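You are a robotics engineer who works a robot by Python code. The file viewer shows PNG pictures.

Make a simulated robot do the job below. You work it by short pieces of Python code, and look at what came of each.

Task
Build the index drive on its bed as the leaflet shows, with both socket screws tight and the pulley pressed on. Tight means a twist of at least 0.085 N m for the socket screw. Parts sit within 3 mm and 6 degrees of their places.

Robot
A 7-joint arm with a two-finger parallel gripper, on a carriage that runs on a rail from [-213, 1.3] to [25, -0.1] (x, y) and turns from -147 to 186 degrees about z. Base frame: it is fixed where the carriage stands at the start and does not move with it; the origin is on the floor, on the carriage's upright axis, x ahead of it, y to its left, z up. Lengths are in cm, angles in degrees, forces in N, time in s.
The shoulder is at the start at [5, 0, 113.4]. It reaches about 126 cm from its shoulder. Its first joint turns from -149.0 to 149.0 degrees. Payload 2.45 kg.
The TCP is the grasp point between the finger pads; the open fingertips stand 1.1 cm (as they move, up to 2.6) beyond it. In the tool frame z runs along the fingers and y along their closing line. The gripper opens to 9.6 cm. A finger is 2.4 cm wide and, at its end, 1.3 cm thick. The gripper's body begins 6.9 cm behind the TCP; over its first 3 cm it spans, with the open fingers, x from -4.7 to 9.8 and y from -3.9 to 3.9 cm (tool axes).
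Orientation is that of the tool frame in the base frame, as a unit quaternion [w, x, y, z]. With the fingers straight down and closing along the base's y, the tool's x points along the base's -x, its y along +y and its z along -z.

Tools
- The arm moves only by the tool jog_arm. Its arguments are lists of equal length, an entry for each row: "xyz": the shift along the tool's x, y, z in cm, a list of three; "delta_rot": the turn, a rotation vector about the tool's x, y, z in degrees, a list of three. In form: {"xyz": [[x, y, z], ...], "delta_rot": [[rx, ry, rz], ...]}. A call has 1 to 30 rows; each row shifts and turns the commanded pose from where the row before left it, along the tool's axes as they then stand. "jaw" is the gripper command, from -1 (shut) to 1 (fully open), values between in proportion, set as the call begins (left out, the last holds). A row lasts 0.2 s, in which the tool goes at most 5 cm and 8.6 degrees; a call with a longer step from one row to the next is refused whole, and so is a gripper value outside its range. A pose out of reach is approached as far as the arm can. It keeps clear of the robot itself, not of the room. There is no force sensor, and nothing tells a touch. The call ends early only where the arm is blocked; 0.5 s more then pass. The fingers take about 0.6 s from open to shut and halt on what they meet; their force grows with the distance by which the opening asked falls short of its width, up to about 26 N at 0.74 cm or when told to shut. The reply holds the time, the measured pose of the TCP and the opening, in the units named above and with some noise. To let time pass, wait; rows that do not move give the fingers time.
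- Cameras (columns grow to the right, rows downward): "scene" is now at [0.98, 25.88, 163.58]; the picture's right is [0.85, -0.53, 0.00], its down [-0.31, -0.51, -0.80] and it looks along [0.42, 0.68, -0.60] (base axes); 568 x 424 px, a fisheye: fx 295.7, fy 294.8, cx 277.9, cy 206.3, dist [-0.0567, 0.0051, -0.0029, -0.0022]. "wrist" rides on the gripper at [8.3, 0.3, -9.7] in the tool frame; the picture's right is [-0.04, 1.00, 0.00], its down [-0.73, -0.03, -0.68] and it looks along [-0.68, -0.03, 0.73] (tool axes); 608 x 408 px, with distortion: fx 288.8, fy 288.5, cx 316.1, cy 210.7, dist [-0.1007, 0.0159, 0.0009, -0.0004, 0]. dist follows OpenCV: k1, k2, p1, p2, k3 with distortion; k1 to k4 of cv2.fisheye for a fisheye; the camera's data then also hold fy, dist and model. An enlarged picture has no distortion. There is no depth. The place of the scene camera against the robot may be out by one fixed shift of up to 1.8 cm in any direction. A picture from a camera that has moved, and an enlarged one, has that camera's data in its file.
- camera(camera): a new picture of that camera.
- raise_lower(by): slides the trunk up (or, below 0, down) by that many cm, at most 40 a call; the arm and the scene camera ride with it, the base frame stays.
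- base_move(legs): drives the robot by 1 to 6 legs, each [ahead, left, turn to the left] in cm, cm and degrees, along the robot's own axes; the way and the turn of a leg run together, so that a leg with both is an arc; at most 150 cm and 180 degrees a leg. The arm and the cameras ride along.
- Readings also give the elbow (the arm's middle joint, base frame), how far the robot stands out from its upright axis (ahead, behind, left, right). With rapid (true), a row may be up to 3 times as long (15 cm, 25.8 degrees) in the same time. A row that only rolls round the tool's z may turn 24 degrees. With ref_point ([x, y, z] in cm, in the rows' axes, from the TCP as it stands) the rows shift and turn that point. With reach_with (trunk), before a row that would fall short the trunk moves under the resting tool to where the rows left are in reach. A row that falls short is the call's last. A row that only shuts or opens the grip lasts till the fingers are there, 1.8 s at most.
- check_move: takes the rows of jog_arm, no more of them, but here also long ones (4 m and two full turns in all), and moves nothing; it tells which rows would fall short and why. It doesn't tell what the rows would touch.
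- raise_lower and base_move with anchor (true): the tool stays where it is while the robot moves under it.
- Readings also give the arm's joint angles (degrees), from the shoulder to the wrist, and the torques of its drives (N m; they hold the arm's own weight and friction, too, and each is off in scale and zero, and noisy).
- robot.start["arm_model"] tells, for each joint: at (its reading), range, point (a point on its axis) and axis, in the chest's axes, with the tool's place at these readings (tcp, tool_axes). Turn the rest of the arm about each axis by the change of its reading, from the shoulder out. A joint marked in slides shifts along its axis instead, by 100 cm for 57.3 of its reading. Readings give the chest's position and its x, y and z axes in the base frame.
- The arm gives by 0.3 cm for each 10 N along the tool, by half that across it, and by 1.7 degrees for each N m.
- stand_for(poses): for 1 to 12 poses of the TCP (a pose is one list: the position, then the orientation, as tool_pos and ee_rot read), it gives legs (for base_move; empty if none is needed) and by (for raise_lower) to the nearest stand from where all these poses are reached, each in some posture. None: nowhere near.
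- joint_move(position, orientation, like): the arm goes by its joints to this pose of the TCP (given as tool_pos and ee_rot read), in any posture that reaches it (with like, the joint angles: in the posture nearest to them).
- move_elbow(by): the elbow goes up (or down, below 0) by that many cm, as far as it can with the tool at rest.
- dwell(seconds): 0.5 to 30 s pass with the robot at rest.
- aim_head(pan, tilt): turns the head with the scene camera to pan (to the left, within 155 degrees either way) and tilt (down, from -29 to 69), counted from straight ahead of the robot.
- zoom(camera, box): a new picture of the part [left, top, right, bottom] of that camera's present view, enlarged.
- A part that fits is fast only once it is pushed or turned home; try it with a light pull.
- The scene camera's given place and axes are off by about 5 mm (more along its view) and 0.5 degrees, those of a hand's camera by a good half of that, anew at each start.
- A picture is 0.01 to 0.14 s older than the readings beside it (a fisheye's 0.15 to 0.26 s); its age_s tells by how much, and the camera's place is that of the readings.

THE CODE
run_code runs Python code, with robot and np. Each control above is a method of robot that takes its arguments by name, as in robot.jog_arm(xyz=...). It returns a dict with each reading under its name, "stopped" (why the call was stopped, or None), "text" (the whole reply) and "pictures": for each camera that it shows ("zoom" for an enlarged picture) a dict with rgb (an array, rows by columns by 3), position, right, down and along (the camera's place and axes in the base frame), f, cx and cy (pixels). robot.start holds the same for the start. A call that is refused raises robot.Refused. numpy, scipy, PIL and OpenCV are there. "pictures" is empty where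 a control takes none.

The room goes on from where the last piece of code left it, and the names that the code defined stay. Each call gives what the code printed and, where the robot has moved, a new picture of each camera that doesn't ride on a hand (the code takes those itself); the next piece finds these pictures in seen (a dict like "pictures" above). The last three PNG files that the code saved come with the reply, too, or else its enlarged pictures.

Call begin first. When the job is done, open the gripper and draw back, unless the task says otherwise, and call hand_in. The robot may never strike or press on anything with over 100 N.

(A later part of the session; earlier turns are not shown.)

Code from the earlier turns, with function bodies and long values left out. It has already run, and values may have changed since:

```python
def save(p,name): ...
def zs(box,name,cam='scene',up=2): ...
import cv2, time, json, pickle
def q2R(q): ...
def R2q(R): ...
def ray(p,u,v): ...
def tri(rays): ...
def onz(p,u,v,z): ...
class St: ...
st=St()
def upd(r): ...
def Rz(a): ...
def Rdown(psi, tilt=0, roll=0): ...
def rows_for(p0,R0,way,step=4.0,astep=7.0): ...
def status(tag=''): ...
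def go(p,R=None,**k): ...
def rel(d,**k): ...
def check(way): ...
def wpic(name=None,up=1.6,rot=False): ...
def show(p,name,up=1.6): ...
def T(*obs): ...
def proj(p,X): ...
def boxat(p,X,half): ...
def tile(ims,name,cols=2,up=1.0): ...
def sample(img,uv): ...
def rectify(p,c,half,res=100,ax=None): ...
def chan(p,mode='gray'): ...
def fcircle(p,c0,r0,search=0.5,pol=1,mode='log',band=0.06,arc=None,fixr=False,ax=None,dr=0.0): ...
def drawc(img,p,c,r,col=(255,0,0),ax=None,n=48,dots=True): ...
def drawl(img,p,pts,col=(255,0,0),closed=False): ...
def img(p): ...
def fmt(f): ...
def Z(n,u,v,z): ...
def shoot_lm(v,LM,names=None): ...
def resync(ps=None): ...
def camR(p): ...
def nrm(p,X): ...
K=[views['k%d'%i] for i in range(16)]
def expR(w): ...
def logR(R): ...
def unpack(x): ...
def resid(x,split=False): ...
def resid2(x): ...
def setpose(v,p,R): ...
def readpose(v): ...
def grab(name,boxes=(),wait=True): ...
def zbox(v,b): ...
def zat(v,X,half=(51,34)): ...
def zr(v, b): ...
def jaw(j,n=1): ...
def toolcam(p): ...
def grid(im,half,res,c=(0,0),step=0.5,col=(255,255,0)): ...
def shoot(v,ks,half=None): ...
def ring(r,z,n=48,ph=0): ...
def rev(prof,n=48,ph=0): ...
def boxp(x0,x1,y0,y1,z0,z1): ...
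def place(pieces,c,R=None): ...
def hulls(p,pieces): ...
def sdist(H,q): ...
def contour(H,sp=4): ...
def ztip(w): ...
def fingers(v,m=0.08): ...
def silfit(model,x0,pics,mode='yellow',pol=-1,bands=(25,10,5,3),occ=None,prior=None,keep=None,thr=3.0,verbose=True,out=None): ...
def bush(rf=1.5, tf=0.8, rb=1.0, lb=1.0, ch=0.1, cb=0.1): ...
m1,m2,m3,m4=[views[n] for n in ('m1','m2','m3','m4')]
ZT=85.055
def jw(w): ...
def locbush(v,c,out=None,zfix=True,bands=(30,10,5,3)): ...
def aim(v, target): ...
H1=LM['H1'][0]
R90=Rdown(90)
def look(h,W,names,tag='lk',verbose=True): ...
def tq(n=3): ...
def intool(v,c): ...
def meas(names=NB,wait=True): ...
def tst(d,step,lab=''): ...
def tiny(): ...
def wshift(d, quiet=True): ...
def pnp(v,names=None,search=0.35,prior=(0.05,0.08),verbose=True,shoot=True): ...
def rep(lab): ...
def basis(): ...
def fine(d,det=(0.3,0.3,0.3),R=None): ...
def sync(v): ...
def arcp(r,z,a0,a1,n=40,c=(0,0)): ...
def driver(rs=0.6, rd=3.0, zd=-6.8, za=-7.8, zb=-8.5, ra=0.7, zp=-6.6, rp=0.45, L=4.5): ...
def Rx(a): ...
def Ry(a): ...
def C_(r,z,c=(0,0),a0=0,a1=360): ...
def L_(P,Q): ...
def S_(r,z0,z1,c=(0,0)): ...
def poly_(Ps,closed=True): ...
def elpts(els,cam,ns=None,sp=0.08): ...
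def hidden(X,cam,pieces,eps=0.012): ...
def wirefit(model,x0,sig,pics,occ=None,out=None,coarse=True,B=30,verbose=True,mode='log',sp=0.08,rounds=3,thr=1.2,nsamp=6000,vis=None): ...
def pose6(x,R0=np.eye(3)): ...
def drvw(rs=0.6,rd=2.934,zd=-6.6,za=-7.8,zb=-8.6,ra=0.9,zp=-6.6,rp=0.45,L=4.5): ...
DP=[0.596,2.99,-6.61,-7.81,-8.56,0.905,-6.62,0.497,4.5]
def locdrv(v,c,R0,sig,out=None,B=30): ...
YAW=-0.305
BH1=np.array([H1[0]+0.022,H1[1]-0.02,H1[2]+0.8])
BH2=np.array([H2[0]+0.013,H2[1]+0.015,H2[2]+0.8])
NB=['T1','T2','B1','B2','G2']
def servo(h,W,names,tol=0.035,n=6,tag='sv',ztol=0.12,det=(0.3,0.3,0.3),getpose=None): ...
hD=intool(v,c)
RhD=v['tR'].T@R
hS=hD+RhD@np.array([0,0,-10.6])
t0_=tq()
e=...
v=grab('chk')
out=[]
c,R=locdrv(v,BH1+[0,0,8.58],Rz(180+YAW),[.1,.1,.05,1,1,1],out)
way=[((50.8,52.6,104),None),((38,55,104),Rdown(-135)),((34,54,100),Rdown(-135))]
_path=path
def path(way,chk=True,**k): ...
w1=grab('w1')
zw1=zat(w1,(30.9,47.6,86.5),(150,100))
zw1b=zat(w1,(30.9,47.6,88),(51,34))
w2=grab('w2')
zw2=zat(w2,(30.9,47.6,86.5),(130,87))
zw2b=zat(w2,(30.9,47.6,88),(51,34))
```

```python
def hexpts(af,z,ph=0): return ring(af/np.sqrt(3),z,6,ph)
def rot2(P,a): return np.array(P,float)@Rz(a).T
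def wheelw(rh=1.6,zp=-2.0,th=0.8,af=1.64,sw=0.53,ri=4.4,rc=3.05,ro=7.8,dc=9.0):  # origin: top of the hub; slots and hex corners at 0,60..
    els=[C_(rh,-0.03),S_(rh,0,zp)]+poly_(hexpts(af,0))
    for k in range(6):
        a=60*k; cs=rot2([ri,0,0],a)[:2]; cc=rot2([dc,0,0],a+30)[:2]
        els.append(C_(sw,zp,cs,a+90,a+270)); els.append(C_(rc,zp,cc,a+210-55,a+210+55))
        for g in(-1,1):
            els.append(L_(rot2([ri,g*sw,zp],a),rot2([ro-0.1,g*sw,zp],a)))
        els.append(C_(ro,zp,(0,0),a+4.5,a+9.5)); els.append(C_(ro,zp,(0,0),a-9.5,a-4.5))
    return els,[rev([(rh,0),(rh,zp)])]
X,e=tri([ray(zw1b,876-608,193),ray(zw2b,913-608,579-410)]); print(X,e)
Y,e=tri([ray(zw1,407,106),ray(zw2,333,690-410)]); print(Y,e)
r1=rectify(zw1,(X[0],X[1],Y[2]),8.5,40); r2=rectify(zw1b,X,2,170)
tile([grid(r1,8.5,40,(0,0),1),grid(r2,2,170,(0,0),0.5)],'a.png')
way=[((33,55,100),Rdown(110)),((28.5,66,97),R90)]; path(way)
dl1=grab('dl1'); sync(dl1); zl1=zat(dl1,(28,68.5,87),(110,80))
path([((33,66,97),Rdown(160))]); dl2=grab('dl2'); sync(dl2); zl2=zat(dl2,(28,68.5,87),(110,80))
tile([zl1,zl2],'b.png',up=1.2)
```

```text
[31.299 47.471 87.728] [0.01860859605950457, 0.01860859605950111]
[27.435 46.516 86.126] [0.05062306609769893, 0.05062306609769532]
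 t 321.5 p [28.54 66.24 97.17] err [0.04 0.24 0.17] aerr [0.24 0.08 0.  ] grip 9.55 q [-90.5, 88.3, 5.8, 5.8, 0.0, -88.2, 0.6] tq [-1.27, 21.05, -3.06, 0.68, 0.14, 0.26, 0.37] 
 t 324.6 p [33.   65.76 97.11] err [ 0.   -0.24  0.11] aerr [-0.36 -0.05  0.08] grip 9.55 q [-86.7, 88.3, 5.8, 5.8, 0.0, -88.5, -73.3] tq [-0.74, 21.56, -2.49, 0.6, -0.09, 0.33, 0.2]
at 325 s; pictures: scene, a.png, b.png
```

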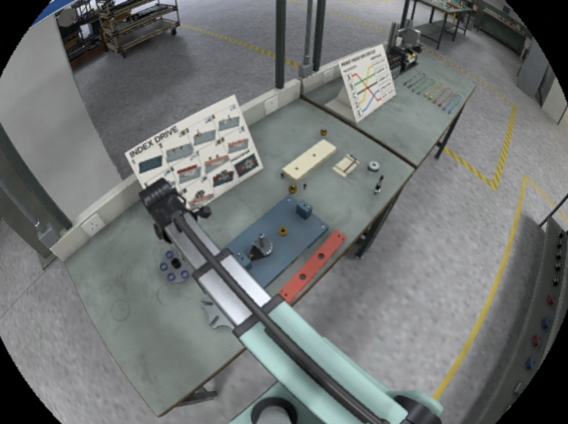

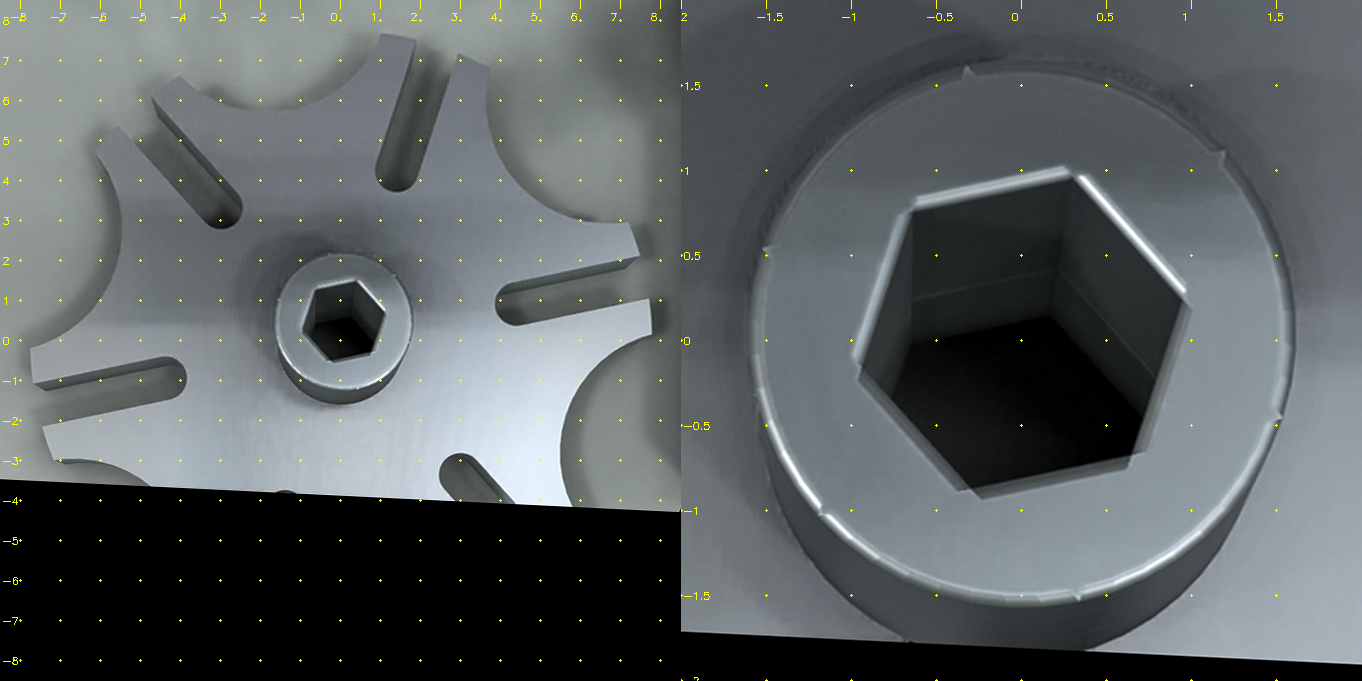

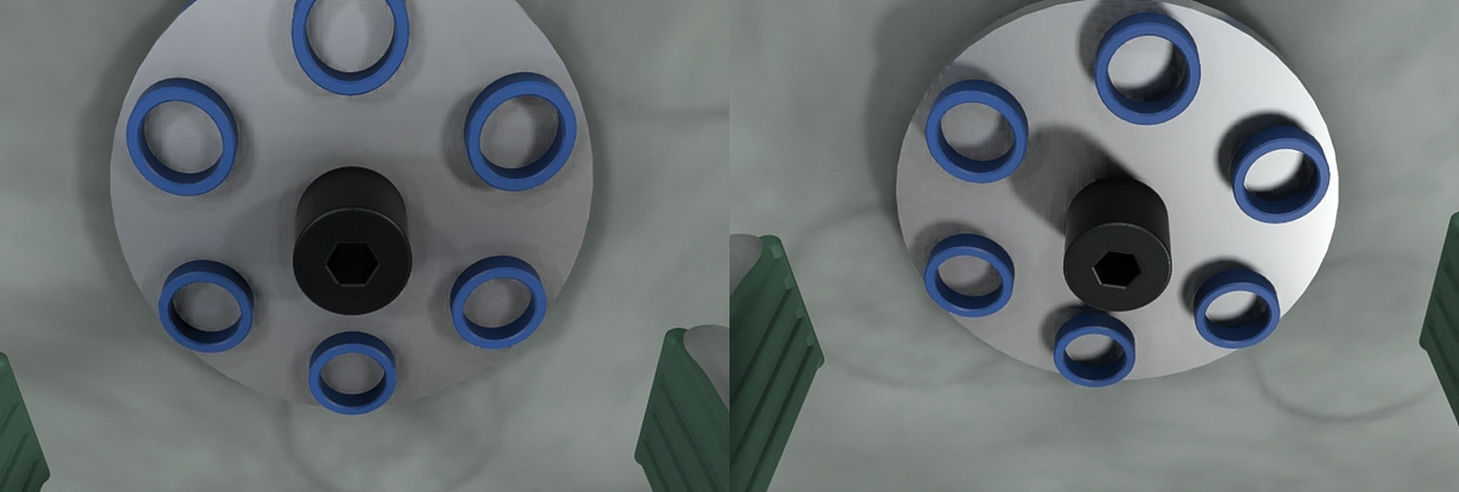

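```python
out=[]
x=wirefit(lambda x:(*wheelw(*x[6:]),*pose6(x)),[31.3,47.47,87.68,13,0,0,1.6,-1.6,1.0,1.64,0.53,4.5,3.05,7.8,9.0],[.05,.05,.08,.5,0,0,.02,.08,0,.03,.02,.05,.03,.05,0],[zw1,zw1b,zw2,zw2b],occ=[fingers(w1)]*2+[fingers(w2)]*2,out=out,sp=0.1,B=15); xW=x
X,e=tri([ray(zl1,353/1.2,264/1.2),ray(zl2,1116/1.2-608,270/1.2)]); print(X,e)
Y,e=tri([ray(zl1,182/1.2,141/1.2),ray(zl2,1147/1.2-608,75/1.2)]); print(Y,e,np.linalg.norm((Y-X)[:2]),np.degrees(np.arctan2(Y[1]-X[1],Y[0]-X[0])))
def dialw(rh=1.2,zp=-2.2,rd=5.5,af=1.0,rp=4.2,ro=1.15,ri=0.85,zr=-1.6):  # origin: top of the hub; hex corners at 0,60..; pockets at 30,..
    els=[C_(rh,-0.03),S_(rh,0,zp),C_(rd,zp)]+poly_(hexpts(af,0)); pcs=[rev([(rh,0),(rh,zp)])]
    for k in range(6):
        c=rot2([rp,0,0],30+60*k); els+=[C_(ro,zr,c[:2]),C_(ri,zr,c[:2])]; pcs.append(rev([(ro,zr-0.005),(ro,zp)],24)+c)
    return els,pcs
r1=rectify(zl1,(X[0],X[1],Y[2]),6,50); r2=rectify(zl1,X,2,150)
tile([out[0],out[3],grid(r1,6,50,(0,0),1),grid(r2,2,150,(0,0),0.5)],'a.png')
```

```text
wire [31.319 47.486 87.769 11.933  0.     0.     1.591 -1.796  1.     1.665  0.544  4.532  3.033  7.838  9.   ] sd [0.002 0.001 0.005 0.016 0.    0.    0.002 0.006 0.    0.005 0.002 0.005 0.003 0.005 0.   ] n 2446 inl 0.94 rms 0.46
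[28.259 67.805 88.619] [0.03271662255744578, 0.03271662255744383]
[32.112 65.414 86.976] [0.0315804405342254, 0.031580440534221293] 4.534567618648759 -31.824285645870056
at 325 s; pictures: a.png
```

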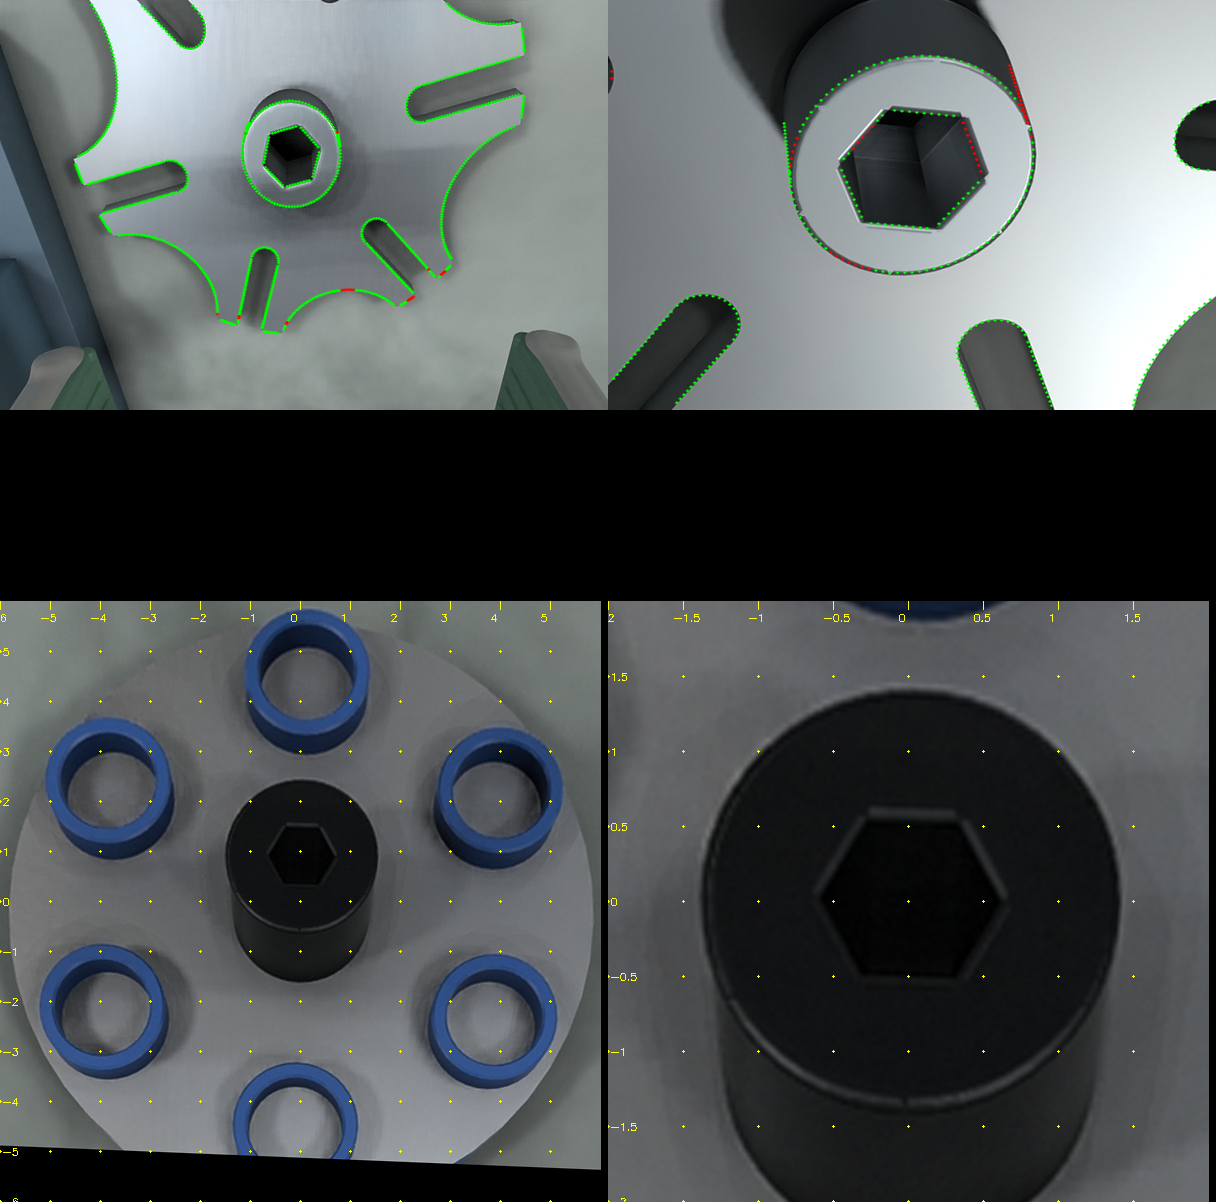

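```python
out=[]
x=wirefit(lambda x:(*dialw(*x[6:]),*pose6(x)),[28.28,67.81,88.62,-1.8,0,0,1.4,-2.4,6.0,1.05,4.5,1.25,0.95,-1.64],[.05,.05,.05,.5,0,0,.02,.2,.15,.03,.03,.02,.02,.06],[zl1,zl2],occ=[fingers(dl1),fingers(dl2)],out=out,sp=0.1,B=15); xL=x
print(tri([ray(m1['o']['shaft'],80,291),ray(m3['o']['shaft'],908-608,293)]))
path([((36,60,104),Rdown(110)),((60,48,104),Rdown(60)),((86,42,101),Rdown(0))])
h1=grab('h1'); sync(h1); zh=[zat(h1,(95.2,40.4,93.3),(51,45)),zat(h1,(95.2,40.4,88),(51,45))]
path([((95,48,101),Rdown(-80))])
h2=grab('h2'); sync(h2); zh+=[zat(h2,(95.2,40.4,93.3),(51,45)),zat(h2,(95.2,40.4,88),(51,45))]
tile(zh,'a.png'); tile(out,'b.png')
```

```text
wire [28.298 67.735 88.659 -1.532  0.     0.     1.393 -2.261  6.016  1.06   4.517  1.251  0.95  -1.608] sd [0.003 0.003 0.011 0.031 0.    0.    0.004 0.017 0.005 0.014 0.003 0.002 0.003 0.011] n 2103 inl 0.76 rms 0.58
(array([96.083, 40.369, 95.235]), [0.05803019829415466, 0.05803019829415553])
 t 330.9 p [ 86.    41.9  101.13] err [ 0.   -0.1   0.13] aerr [ 0.11 -0.23 -0.  ] grip 9.55 q [-36.5, 91.7, 7.1, 7.1, 0.0, -91.4, 36.6] tq [-0.95, 23.54, -0.05, 3.44, -0.01, 0.1, 0.32] 
 t 334.3 p [ 95.05  48.13 101.05] err [0.05 0.13 0.05] aerr [-0.04  0.48 -0.02] grip 9.55 q [-36.1, 91.4, 10.3, 10.3, 0.2, -91.7, 116.3] tq [-0.68, 26.82, -1.0, 1.79, 0.14, 0.29, 0.28]
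at 335 s; pictures: scene, a.png, b.png
```

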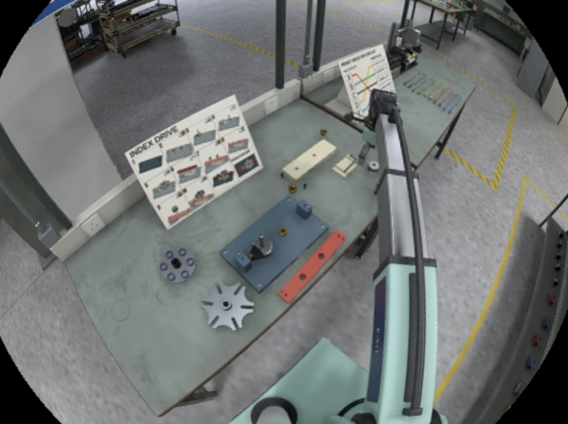

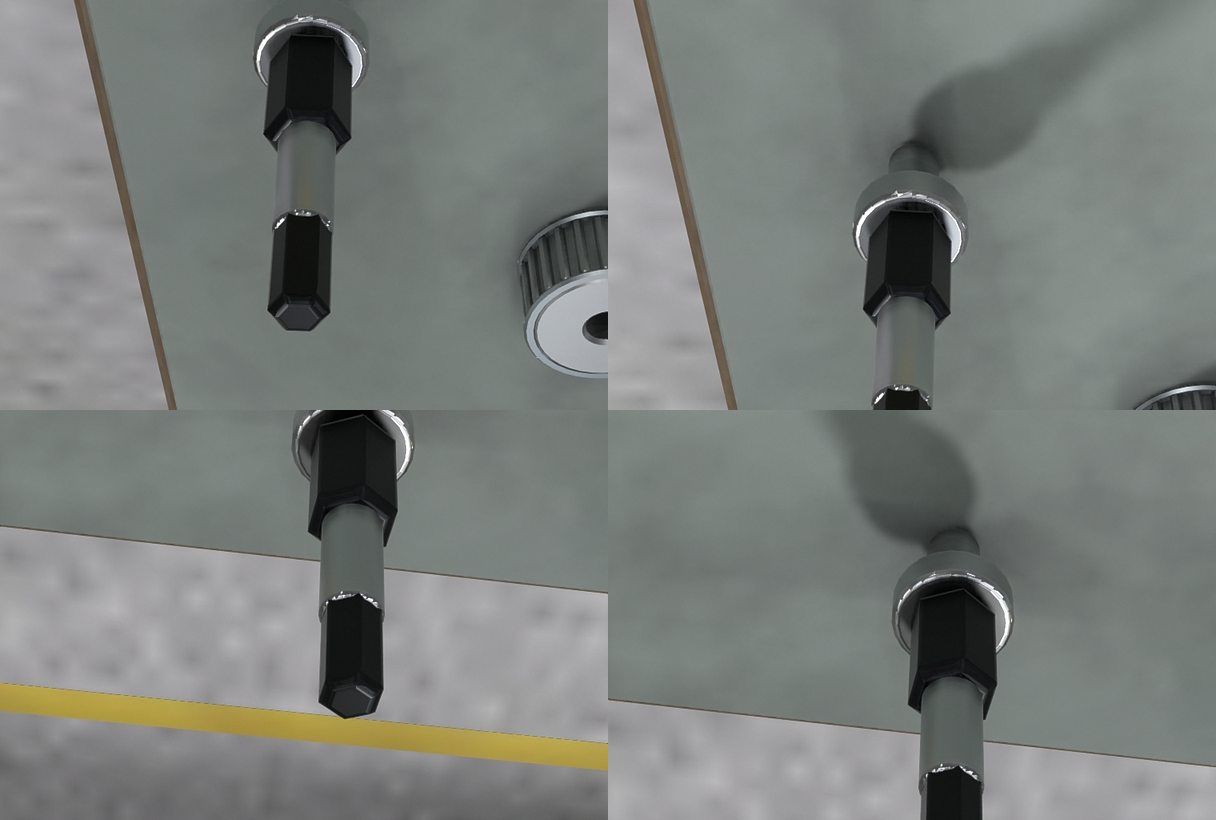

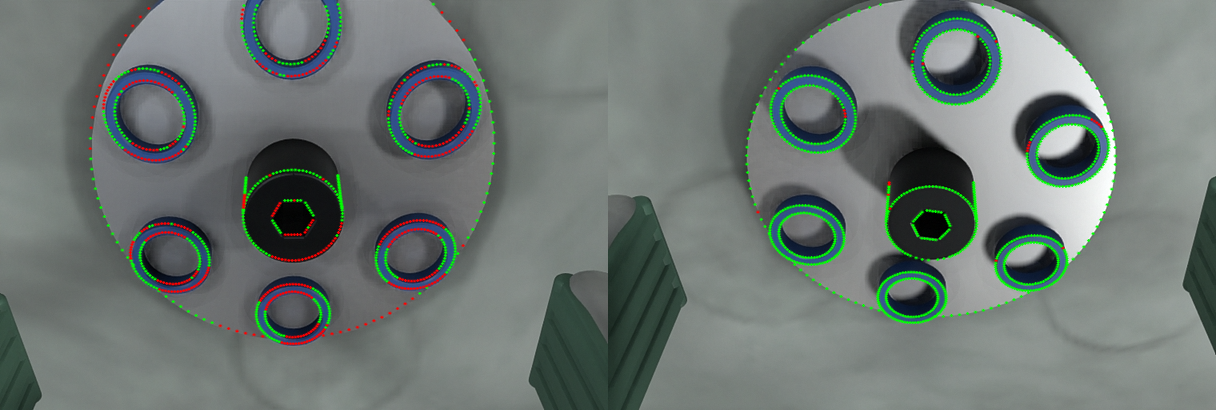

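```python
X,e=tri([ray(zh[0],298,316),ray(zh[2],351,701-410)]); print(X,e)
def axz(p,u,v,c,r):
    # height of a point on the camera-facing side of a vertical cylinder
    o,d=ray(p,u,v); hd=np.linalg.norm((np.array(c)-o)[:2])-r; return o[2]+d[2]*hd/np.linalg.norm(d[:2])
print([round(axz(zh[0],u,w,X,r)-X[2],2) for u,w,r in [(302,213,0.55),(307,110,0.8),(311,36,0.8),(312,14,1.3)]], [round(axz(zh[1],u-608,w,X,r)-X[2],2) for u,w,r in [(912,171,1.3),(915,141,0.6)]], ZT-X[2])
def hexw(af,z0,z1,ch):
    A=hexpts(af-2*ch,z0);B=hexpts(af,z0-ch);Cc=hexpts(af,z1)
    return poly_(A)+poly_(B)+poly_(Cc)+[L_(B[i],Cc[i]) for i in range(6)], np.vstack([A,B,Cc])
def shaftw(a1=1.0,z1=-2.2,z2=-4.6,a2=1.6,z3=-7.4,z4=-8.2,rc=1.3,z5=-10.2,rs=0.6,ph=0):
    e1,p1=hexw(a1,0,z1,0.1); e2,p2=hexw(a2,z2,z3,0.1)
    els=e1+e2+[C_(rs,z1-0.06),S_(rs,z1-0.06,z2),C_(rc,z3-0.06),C_(rc,z4),S_(rc,z3,z4),S_(rs,z4,z5+0.1),C_(rs,z5+0.1)]
    return els,[p1,rev([(rs-0.06,z1),(rs,z1-0.06),(rs,z5+0.1)],32),p2,rev([(rc-0.06,z3),(rc,z3-0.06),(rc,z4)])]
r2=rectify(zh[0],X,1,200); r3=rectify(zh[2],X,1,200)
tile([grid(r2,1,200,(0,0),0.5),grid(r3,1,200,(0,0),0.5)],'a.png')
```

```text
[96.075 40.299 95.251] [0.021795569014314075, 0.021795569014313492]
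[np.float64(-2.04), np.float64(-4.73), np.float64(-7.17), np.float64(-7.3)] [np.float64(-7.97), np.float64(-10.12)] -10.195841771349649
at 335 s; pictures: a.png
```

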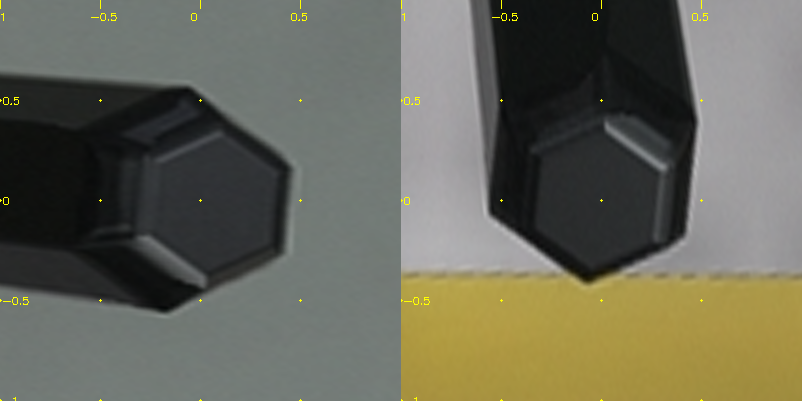

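```python
def hexw(af,z0,z1,ch,hh):
    A=hexpts(af-2*ch,z0);B=hexpts(af,z0-hh);Cc=hexpts(af,z1)
    return poly_(A)+poly_(B)+poly_(Cc)+[L_(B[i],Cc[i]) for i in range(6)], np.vstack([A,B,Cc])
def shaftw(a1=1.0,z1=-2.05,z2=-4.6,a2=1.6,z3=-7.2,z4=-8.1,rc=1.3,z5=-10.2,rs=0.6,ch=0.14,hh=0.16):
    e1,p1=hexw(a1,0,z1,ch,hh); e2,p2=hexw(a2,z2,z3,ch,hh)
    els=e1+e2+[C_(rs,z1-0.08),S_(rs,z1-0.08,z2),C_(rc,z3-0.1),C_(rc,z4),S_(rc,z3-0.1,z4),S_(rs,z4,z5+0.1),C_(rs,z5+0.1)]
    return els,[p1,rev([(rs-0.08,z1),(rs,z1-0.08),(rs,z5+0.1)],32),p2,rev([(rc-0.1,z3),(rc,z3-0.1),(rc,z4)])]
out=[]
x=wirefit(lambda x:(*shaftw(*x[6:]),*pose6(x)),[*X,25,0,0,1.0,-2.05,-4.6,1.6,-7.2,-8.1,1.3,-10.2,0.6,0.14,0.16],[.03,.03,.03,2,0,0,.01,.08,.1,.02,.1,.1,.02,.05,.005,.03,.05],zh,out=out,sp=0.1,B=15); xS=x
tile(out,'a.png')
```

```text
wire [ 96.053  40.292  95.271  24.623   0.      0.      0.993  -2.033  -4.701   1.587  -7.202  -8.015   1.284 -10.273   0.594   0.165   0.165] sd [0.002 0.002 0.009 0.264 0.    0.    0.004 0.011 0.011 0.004 0.011 0.016 0.003 0.02  0.002 0.005 0.01 ] n 1821 inl 0.81 rms 0.67
at 335 s; pictures: a.png
```

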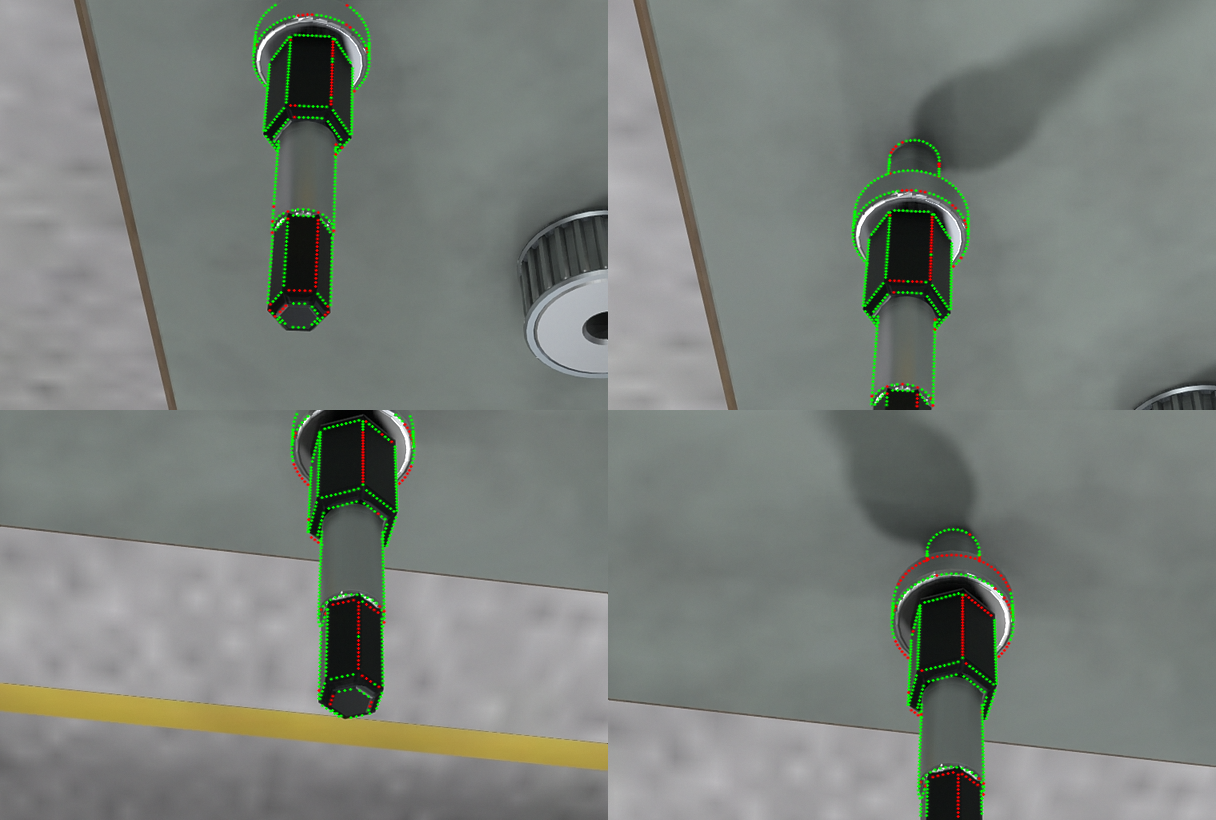

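```python
SP=[0.995,-2.03,-4.70,1.59,-7.2,-8.05,1.287,-10.22,0.595,0.16,0.16]
def locsh(v,c,R0,sig,out=None,B=30,occ=None):
    c=np.array(c); zs_=[zat(v,c+R0@np.array([0,0,-1.3]),(62,55)),zat(v,c+R0@np.array([0,0,-6]),(51,40))]
    x=wirefit(lambda x:(*shaftw(*SP),*pose6(x,R0)),[*c,0,0,0],sig,zs_,occ=[fingers(v)+(occ or [])]*2,out=out,sp=0.07,B=B)
    c,R=pose6(x,R0); print('  in tool',intool(v,c),'axis',v['tR'].T@R[:,2],'yaw',np.degrees(np.arctan2(R[1,0],R[0,0])).round(2)); return c,R
cS=np.array([96.053,40.292,95.26]); R85=Rdown(85)
path([((96,44,102),Rdown(0)),((cS[0],cS[1],102),R85),((cS[0],cS[1],99),R85)],jaw=jw(4.0))
v=grab('g'); sync(v); out=[]; c,R=locsh(v,cS,Rz(24.6),[.1,.1,.05,1,0,0],out)
go((c[0],c[1],c[2]-1.9),R85,step=1.0)
v=grab('g'); sync(v); c,R=locsh(v,c,R,[.1,.1,.05,1,0,0],out)
tile(out,'a.png')
```

```text
t 340.6 p [95.95 40.45 98.95] err [-0.103  0.158 -0.05 ] aerr [-0.01 -0.16  0.06] grip 4.07 q [-31.1, 89.9, 9.2, 9.2, 0.0, -89.8, -53.8] tq [-1.83, 26.49, -1.64, 1.15, -0.03, 0.28, 0.23] 
wire [96.012 40.404 95.321 -0.264  0.     0.   ] sd [0.001 0.006 0.014 0.195 0.    0.   ] n 1291 inl 0.83 rms 0.60
  in tool [-0.001 -0.035  3.581] axis [ 0.    -0.002 -1.   ] yaw 24.34
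 t 342.8 p [96.3  40.4  93.56] err [ 0.288 -0.004  0.139] aerr [-0.01 -0.16 -0.11] grip 4.07 q [-31.2, 86.0, 9.3, 9.3, 0.0, -85.9, -53.7] tq [-1.16, 25.53, -3.92, -0.95, 0.1, 0.19, 0.26] 
wire [96.171 40.375 95.263 -0.329  0.     0.   ] sd [0.001 0.005 0.008 0.175 0.    0.   ] n 869 inl 0.80 rms 0.60
  in tool [ 0.028  0.002 -1.706] axis [ 0.    -0.002 -1.   ] yaw 24.01
at 343 s; pictures: scene, a.png
```

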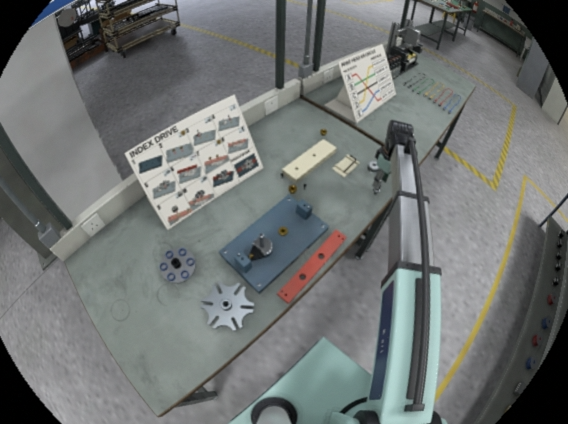

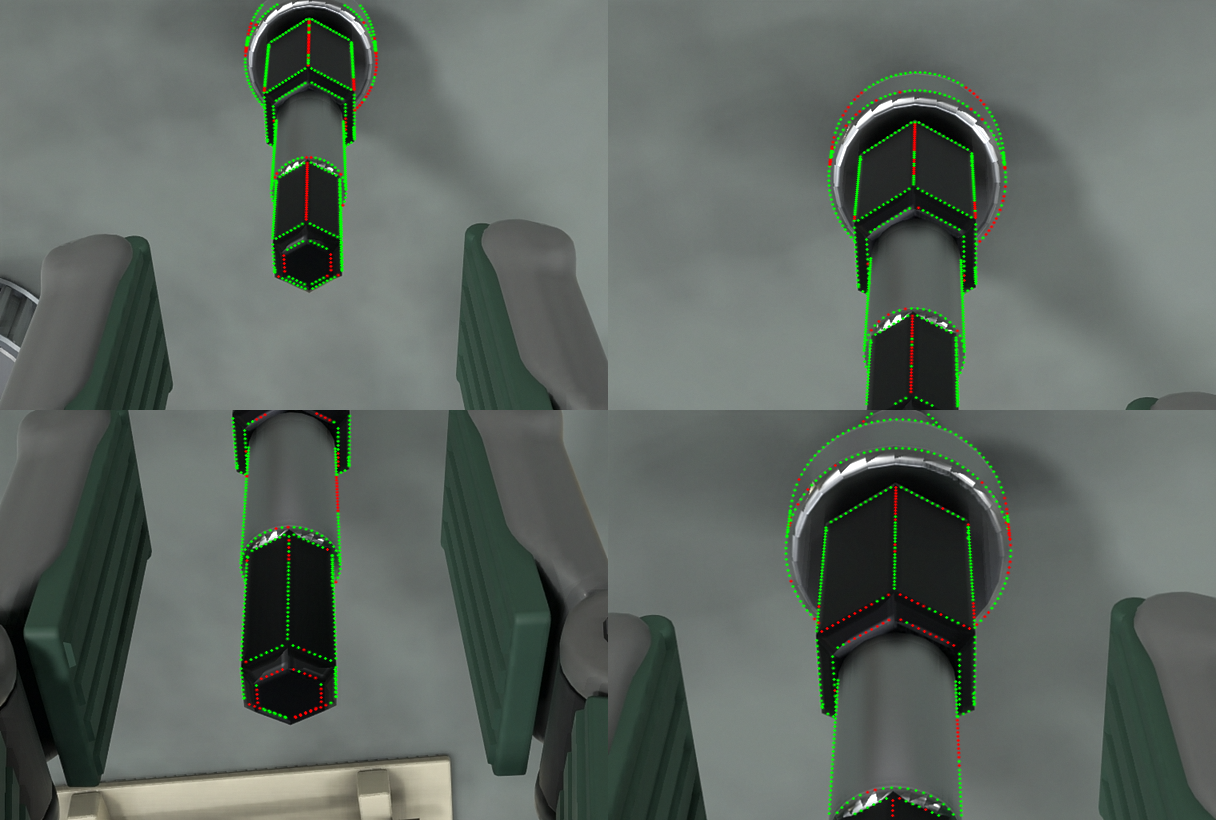

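```python
print(jaw(jw(1.8)),jaw(-1))
v=grab('g'); out=[]; c,R=locsh(v,c,R,[.08,.08,.02,1,.3,.3],out); h=intool(v,c); Rh=v['tR'].T@R
rel((0,0,1.5),step=0.5,quiet=True); rel((0,0,9),step=2,quiet=True)
Rw=Rz(30+YAW)@Rh.T
go((BH2[0],BH2[1],104),Rw,step=3); go((BH2[0],BH2[1],98.6),Rw,step=2)
v=grab('g'); pnp(v,['T1','T2','B3','B4','B1','B2']); sync(v); out=[]
c,R=locsh(v,v['tp']+v['tR']@h,v['tR']@Rh,[.05,.05,.02,1,.5,.5],out); hT=intool(v,c); RhT=v['tR'].T@R
hS=hT+RhT@np.array([0,0,-10.2]); print(hS)
tile(out+[v['full']],'a.png')
```

```text
1.85 1.2
wire [96.171 40.366 95.276  0.596 -0.009  0.135] sd [0.003 0.013 0.015 0.222 0.065 0.024] n 552 inl 0.79 rms 0.74
  in tool [ 0.032  0.002 -1.709] axis [-0.    -0.004 -1.   ] yaw 24.6
 t 350.8 p [ 59.63  52.42 104.06] err [-0.165 -0.204  0.06 ] aerr [-0.09  0.17 -0.06] grip 1.2 q [-59.9, 94.7, 4.3, 4.3, -0.1, -94.7, -29.9] tq [-0.87, 20.22, 0.47, 3.32, 0.06, 0.32, 0.1] 
 t 351.9 p [59.58 52.54 98.64] err [-0.215 -0.084  0.04 ] aerr [ 0.07  0.34 -0.14] grip 1.2 q [-59.9, 89.7, 4.2, 4.2, 0.1, -89.5, -29.9] tq [-1.79, 21.14, -2.23, 0.52, 0.01, 0.28, 0.21] 
pnp g ['T1', 'T2', 'B3', 'B4'] vs read [ 0.048 -0.015  0.027] [ 0.04 -0.06  0.04] vs cmd [-0.187 -0.128  0.069] [ 0.16  0.33 -0.06] sd [0.017 0.008 0.008] maxres 0.4
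wire [ 59.612  52.465 100.389   2.204  -0.049  -0.047] sd [0.002 0.014 0.015 0.19  0.07  0.026] n 558 inl 0.73 rms 0.78
  in tool [ 0.026 -0.001 -1.721] axis [-0.001 -0.004 -1.   ] yaw 31.84
[0.037 0.036 8.479]
at 352 s; pictures: scene, a.png
```

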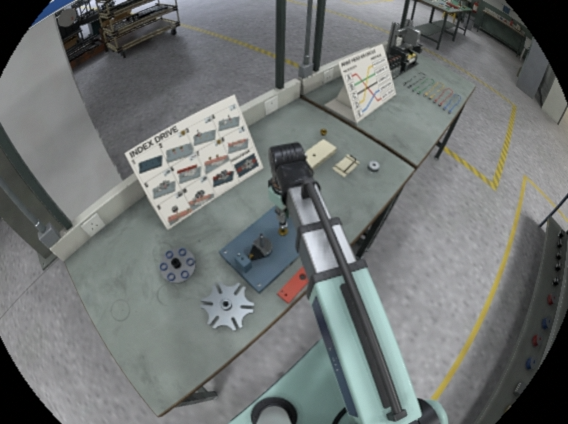

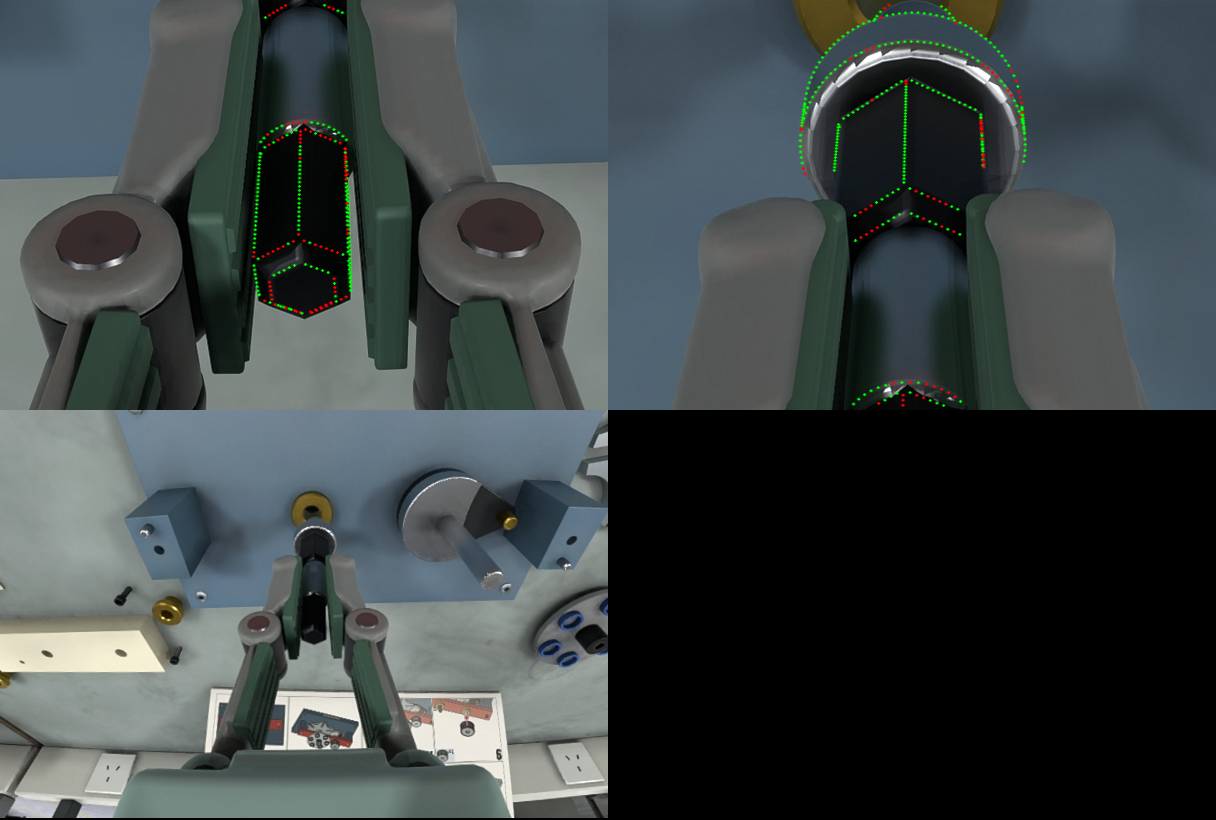

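```python
Rw=Rz(30+YAW)@RhT.T; NB=['T1','T2','B3','B4']
go(BH2+[0,0,0.5]-Rw@hS,Rw,step=0.5)
v,e=servo(hS,BH2+[0,0,0.4],NB)
print(tq())
if np.linalg.norm(e[:2])<0.06:
    rel((0,0,-0.9),step=0.15,quiet=True); print(tq()); v,e=look(hS,BH2-[0,0,2.0],NB)
    if abs(v['tp'][2]-v['cp'][2])<0.15:
        rel((0,0,e[2]+0.25),step=0.2,quiet=True); print(tq()); v,e=look(hS,BH2-[0,0,2.0],NB)
        rel((0,0,-0.4),step=0.1,quiet=True); print(tq()); v,e=look(hS,BH2-[0,0,2.0],NB)
out=[]; c,R=locsh(v,v['tp']+v['tR']@hT,v['tR']@RhT,[.05,.05,.02,1,.5,.5],out); print(c-BH2,R[:,2])
tile([v['full'],out[1]],'a.png')
```

```text
t 353.4 p [59.88 52.49 97.21] err [ 0.079 -0.162 -0.023] aerr [-0.22  0.05  0.28] grip 1.2 q [-59.9, 88.3, 4.3, 4.3, -0.3, -88.4, -28.1] tq [-1.34, 19.9, -3.09, 1.04, 0.11, 0.2, 0.2] 
 servo err [-0.025  0.103 -0.076] ang [-0.2   0.03  0.27] ['T1', 'T2', 'B4']
 servo err [ 0.    -0.026 -0.074] ang [-0.19  0.04  0.27] ['T2', 'B4']
[-1.123 20.897 -2.993  0.403  0.067  0.21   0.213]
[-1.38  20.84  -3.703 -0.157  0.11   0.203  0.187]
 target - part [-0.063  0.033 -1.473] actual-cmd [ 0.068 -0.063 -0.101] [-0.16  0.08  0.3 ] tq [-1.33, 20.32, -3.83, -0.25, 0.02, 0.16, 0.14] grip 1.2
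[-0.85  20.98  -4.44  -0.673  0.017  0.187  0.207]
 target - part [-0.06   0.03  -0.317] actual-cmd [ 0.066 -0.061 -0.035] [-0.16  0.09  0.33] tq [-1.89, 20.67, -4.76, 0.16, 0.08, 0.21, 0.16] grip 1.2
[-1.45 19.2  -4.32 -0.03  0.05  0.11  0.19]
 target - part [-0.042  0.035 -0.019] actual-cmd [ 0.038 -0.069  0.067] [-0.13  0.01  0.29] tq [-1.5, 18.57, -3.5, -0.71, 0.11, 0.15, 0.1] grip 1.2
wire [59.834 52.592 96.487  0.08  -0.019 -0.036] sd [0.002 0.013 0.014 0.187 0.067 0.024] n 556 inl 0.79 rms 0.73
  in tool [ 0.047  0.005 -1.735] axis [-0.001 -0.003 -1.   ] yaw 30.06
[ 0.038 -0.032  8.233] [-0.     0.003  1.   ]
at 368 s; pictures: scene, a.png
```

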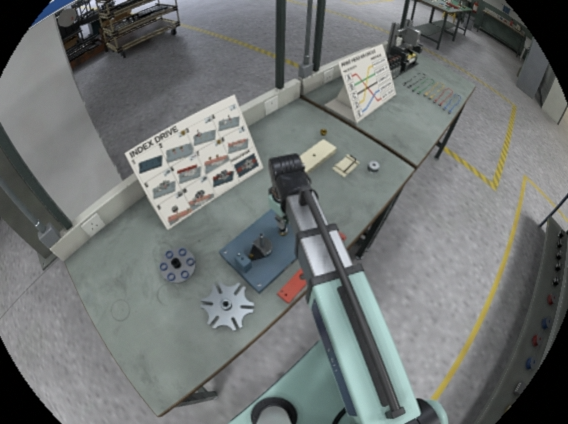

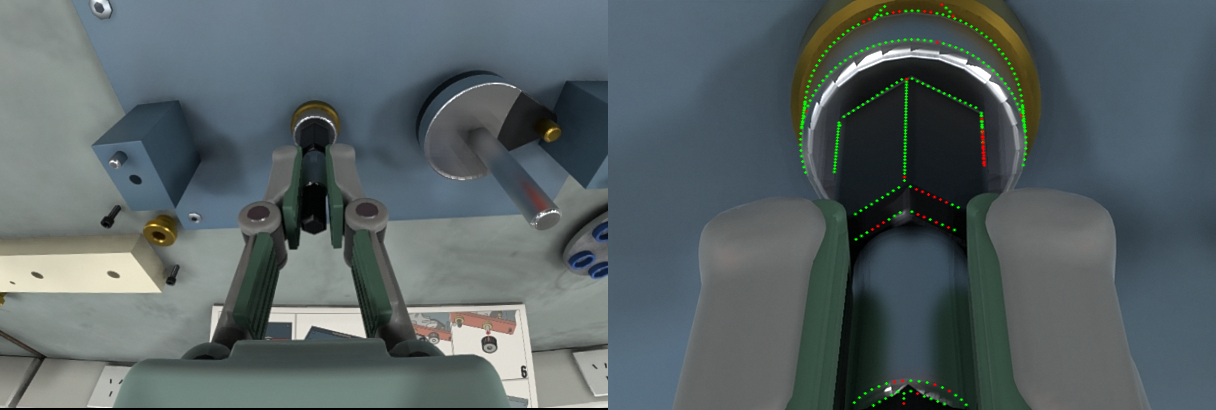

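```python
rel((0,0,0.1),quiet=True); jaw(jw(3.5)); rel((0,0,3),step=1,quiet=True); rel((0,0,4),quiet=True)
RB=Rz(YAW); OB=np.array([H1[0],H1[1],87.454])
def boxw(x0,x1,y0,y1,z0,z1,bottom=True):
    top=[(x0,y0,z1),(x1,y0,z1),(x1,y1,z1),(x0,y1,z1)]; bot=[(a,b,z0) for a,b,_ in top]
    return poly_(top)+(poly_(bot) if bottom else [])+[L_(top[i],bot[i]) for i in range(4)]
def bedw(x0=-10,x1=21,hy=9,px=1.5,py=2.3,dy=1.5,dr=0.3,dh=0.8,holes=True):
    els=poly_([(x0,-hy,0),(x1,-hy,0),(x1,hy,0),(x0,hy,0)]); pcs=[boxp(x0,x1,-hy,hy,-2.4,0)]
    for cx,g in((-7.5,1),(18.5,-1)):
        els+=boxw(cx-px,cx+px,-py,py,0,5); pcs.append(boxp(cx-px,cx+px,-py,py,0,5))
        els+=[C_(0.327,5,(cx,0)),S_(dr,5,5+dh-0.1,(cx,g*dy)),C_(dr,5+dh-0.1,(cx,g*dy)),C_(dr-0.1,5+dh,(cx,g*dy))]; pcs.append(rev([(dr,5),(dr,5+dh-0.1),(dr-0.1,5+dh)],16)+[cx,g*dy,0])
    return els,pcs
pics=[];oc=[]
for i in (0,2,3,5,6,9,11,15):
    for k in ('T1','T2','B1','B2','B3','B4'):
        if k in K[i]['obs']: pics.append(K[i]['lm'][k]); oc.append(fingers(K[i],0.3))
print(len(pics)); out=[]; t0=time.time()
x=wirefit(lambda x:(*bedw(*x),OB,RB),[-10,21,9,1.5,2.3,1.5,0.3,0.8],[.1,.1,.1,.05,.15,.02,.02,.1],pics,occ=oc,out=out,sp=0.1,B=30,nsamp=3000); print(time.time()-t0)
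tile(out[:6],'a.png',cols=3,up=0.8); BP=x
```

```text
33
wire [-9.993 20.987  8.975  1.383  2.182  1.5    0.3    0.811] sd [0.002 0.002 0.002 0.001 0.001 0.001 0.001 0.002] n 6355 inl 0.92 rms 0.54
9.669216394424438
at 371 s; pictures: scene, a.png
```

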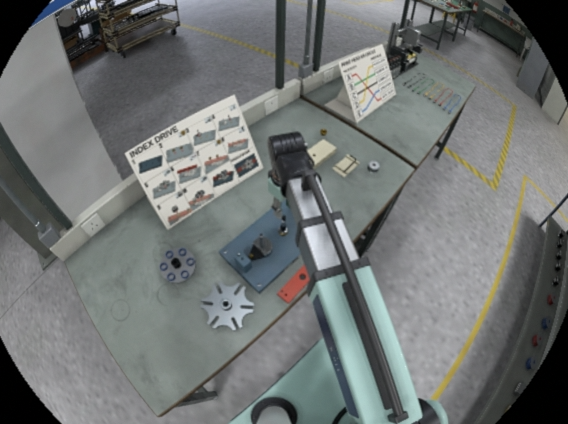

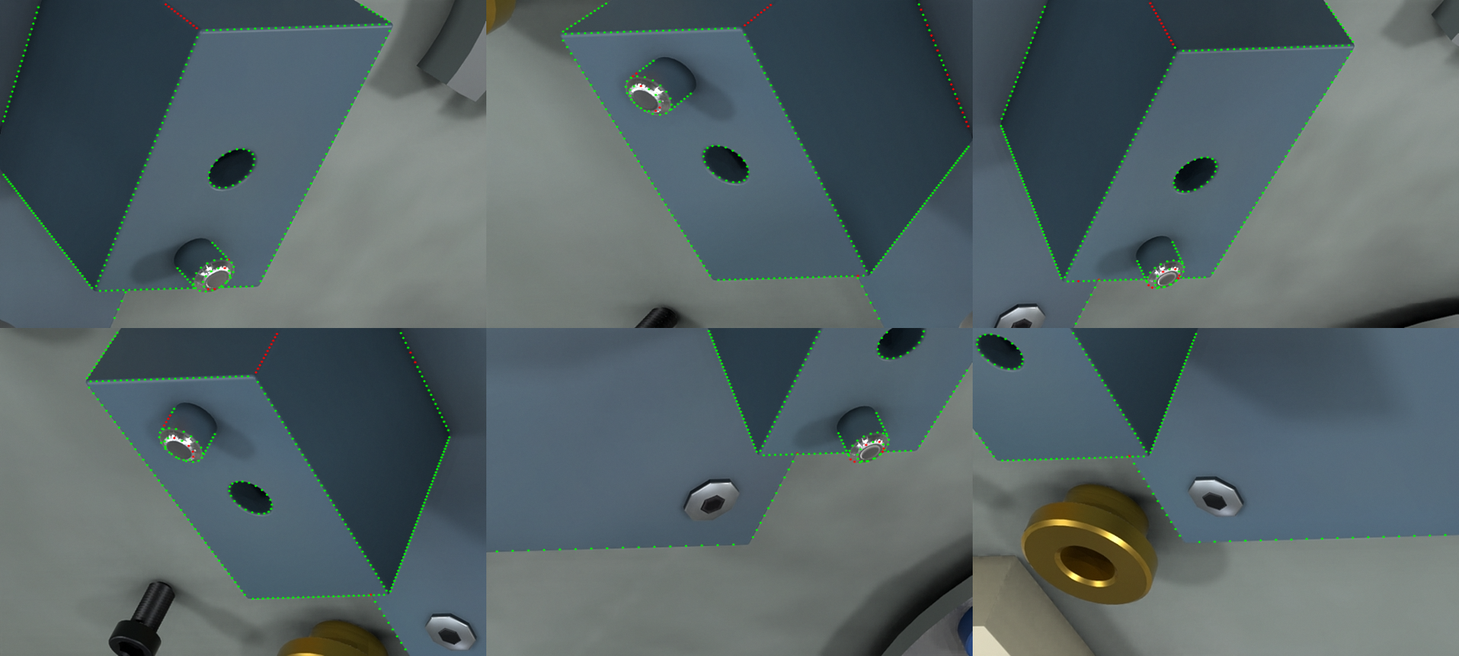

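```python
def B2W(p): return OB+RB@np.array(p,float)
KP=dict(P1=(-7.5,0,4),P2=(18.5,0,4),C1=(-9,-8,0),C2=(20,-8,0),C3=(-9,8,0),C4=(20,8,0),E1=(2,-9,0),E2=(10,-9,0),E3=(2,9,0),E4=(10,9,0))
st.extra=[]; st.bedmodel=lambda: bedw(*BP)
def bedloc(v,keys=('P1','P2','C1','C2','C3','C4'),occ=None,out=None,verbose=True,half=(66,44),prior=(0.07,0.08)):
    p0,R0=readpose(v); setpose(v,p0,R0); pics=[]; used=[]
    for k in keys:
        X=B2W(KP[k] if isinstance(k,str) else k); d=X-v['full']['position']
        if d@v['full']['along']<0.5*np.linalg.norm(d): continue
        u,w=proj(v['full'],X)[0]
        if -15<u<623 and -15<w<345: pics.append(zat(v,X,half)); used.append(k)
    els,pcs=st.bedmodel()
    def model(x):
        p=p0+x[:3]; R=expR(np.radians(x[3:]))@R0; M=R0@R.T
        return els,pcs,p0+M@(OB-p),M@RB
    oc=fingers(v,0.25)+st.extra+(occ(v) if occ else [])
    x=wirefit(model,np.zeros(6),[prior[0]]*3+[prior[1]]*3,pics,occ=[oc]*len(pics),out=out,sp=0.12,B=20,verbose=False,nsamp=2500,rounds=2)
    setpose(v,p0+x[:3],expR(np.radians(x[3:]))@R0); v['sd']=st.wf['sd']
    if verbose: print('bedloc',used,'vs read',x.round(3),'vs cmd',v['tp']-v['cp'],np.degrees(logR(v['tR']@v['cR'].T)).round(2),'sd',v['sd'][:3],'inl %.2f'%st.wf['inl'])
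    return used
cDr=BH1+np.array([0.02,-0.06,8.6]); cSh=BH2+[0.03,-0.03,8.22]
st.extra=place(drvw(*DP)[1],cDr,Rz(180+YAW))+place(shaftw(*SP)[1],cSh,Rz(30))
def shpics(v): return [zat(v,cSh+[0,0,-1.5],(51,40)),zat(v,cSh+[0,0,-6],(51,40))]
def drpics(v): return [zat(v,cDr+[0,0,-1.5],(51,40)),zat(v,cDr+[-1,0,-7.5],(80,60))]
vs=[];sp_=[];dp_=[]
for p,psi in [((56,47,103),80),((57,58,103),-70)]:
    path([((56,52,104),Rdown(20)),(p,Rdown(psi))] if psi<0 else [(p,Rdown(psi))])
    v=grab('a%d'%psi); t0=time.time(); bedloc(v); print(time.time()-t0); sync(v); vs.append(v); sp_+=shpics(v); dp_+=drpics(v)
oc=[fingers(v) for v in vs for _ in (0,1)]
out=[]
x=wirefit(lambda x:(*shaftw(*x[6:]),*pose6(x)),[*cSh,30,0,0,*SP],[.05,.05,.03,1,.3,.3,.005,.03,.03,.01,.03,.03,.01,0,.005,.02,.03],sp_,occ=oc,out=out,sp=0.08,B=15); xS=x
x=wirefit(lambda x:(*drvw(*DP),*pose6(x)),[*cDr,180,0,0],[.05,.05,.03,1,.3,.3],dp_,occ=oc,out=out,sp=0.1,B=15); xD=x
tile(out[:4],'a.png')
```

```text
t 372.1 p [ 55.95  46.98 103.01] err [-0.05 -0.02  0.01] aerr [-0.03 -0.32  0.18] grip 3.54 q [-60.5, 94.1, 2.4, 2.4, -0.3, -94.0, -19.6] tq [-1.13, 17.75, 1.77, 4.19, 0.09, 0.17, 0.18] 
bedloc ['P1', 'P2', 'C1', 'C2', 'C3', 'C4'] vs read [ 0.058 -0.085 -0.058 -0.084  0.046  0.019] vs cmd [-0.034 -0.016 -0.071] [-0.09 -0.25  0.17] sd [0.01  0.007 0.004] inl 0.94
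9.70470380783081
 t 377.5 p [ 57.1   57.94 102.91] err [ 0.1  -0.06 -0.09] aerr [-0.35  0.1   0.04] grip 3.54 q [-64.4, 93.5, 5.4, 5.4, 0.0, -93.9, 134.4] tq [-1.99, 20.44, 1.36, 3.2, 0.11, 0.25, 0.23] 
bedloc ['P1', 'P2', 'C1', 'C2', 'C4'] vs read [-0.073  0.021  0.051  0.015 -0.027  0.039] vs cmd [ 0.014 -0.116 -0.032] [-0.3   0.06  0.09] sd [0.011 0.007 0.004] inl 0.95
7.386376619338989
wire [ 59.838  52.621  96.425  29.327   0.041   0.016   0.988  -2.062  -4.743   1.585  -7.266  -8.062   1.296 -10.22    0.597   0.149   0.127] sd [0.002 0.003 0.007 0.174 0.036 0.024 0.003 0.009 0.007 0.003 0.009 0.011 0.002 0.    0.002 0.003 0.007] n 1762 inl 0.86 rms 0.52
wire [ 50.818  52.581  96.852 179.684   0.091   0.054] sd [0.003 0.005 0.004 0.068 0.048 0.027] n 1336 inl 0.96 rms 0.55
at 378 s; pictures: scene, a.png
```

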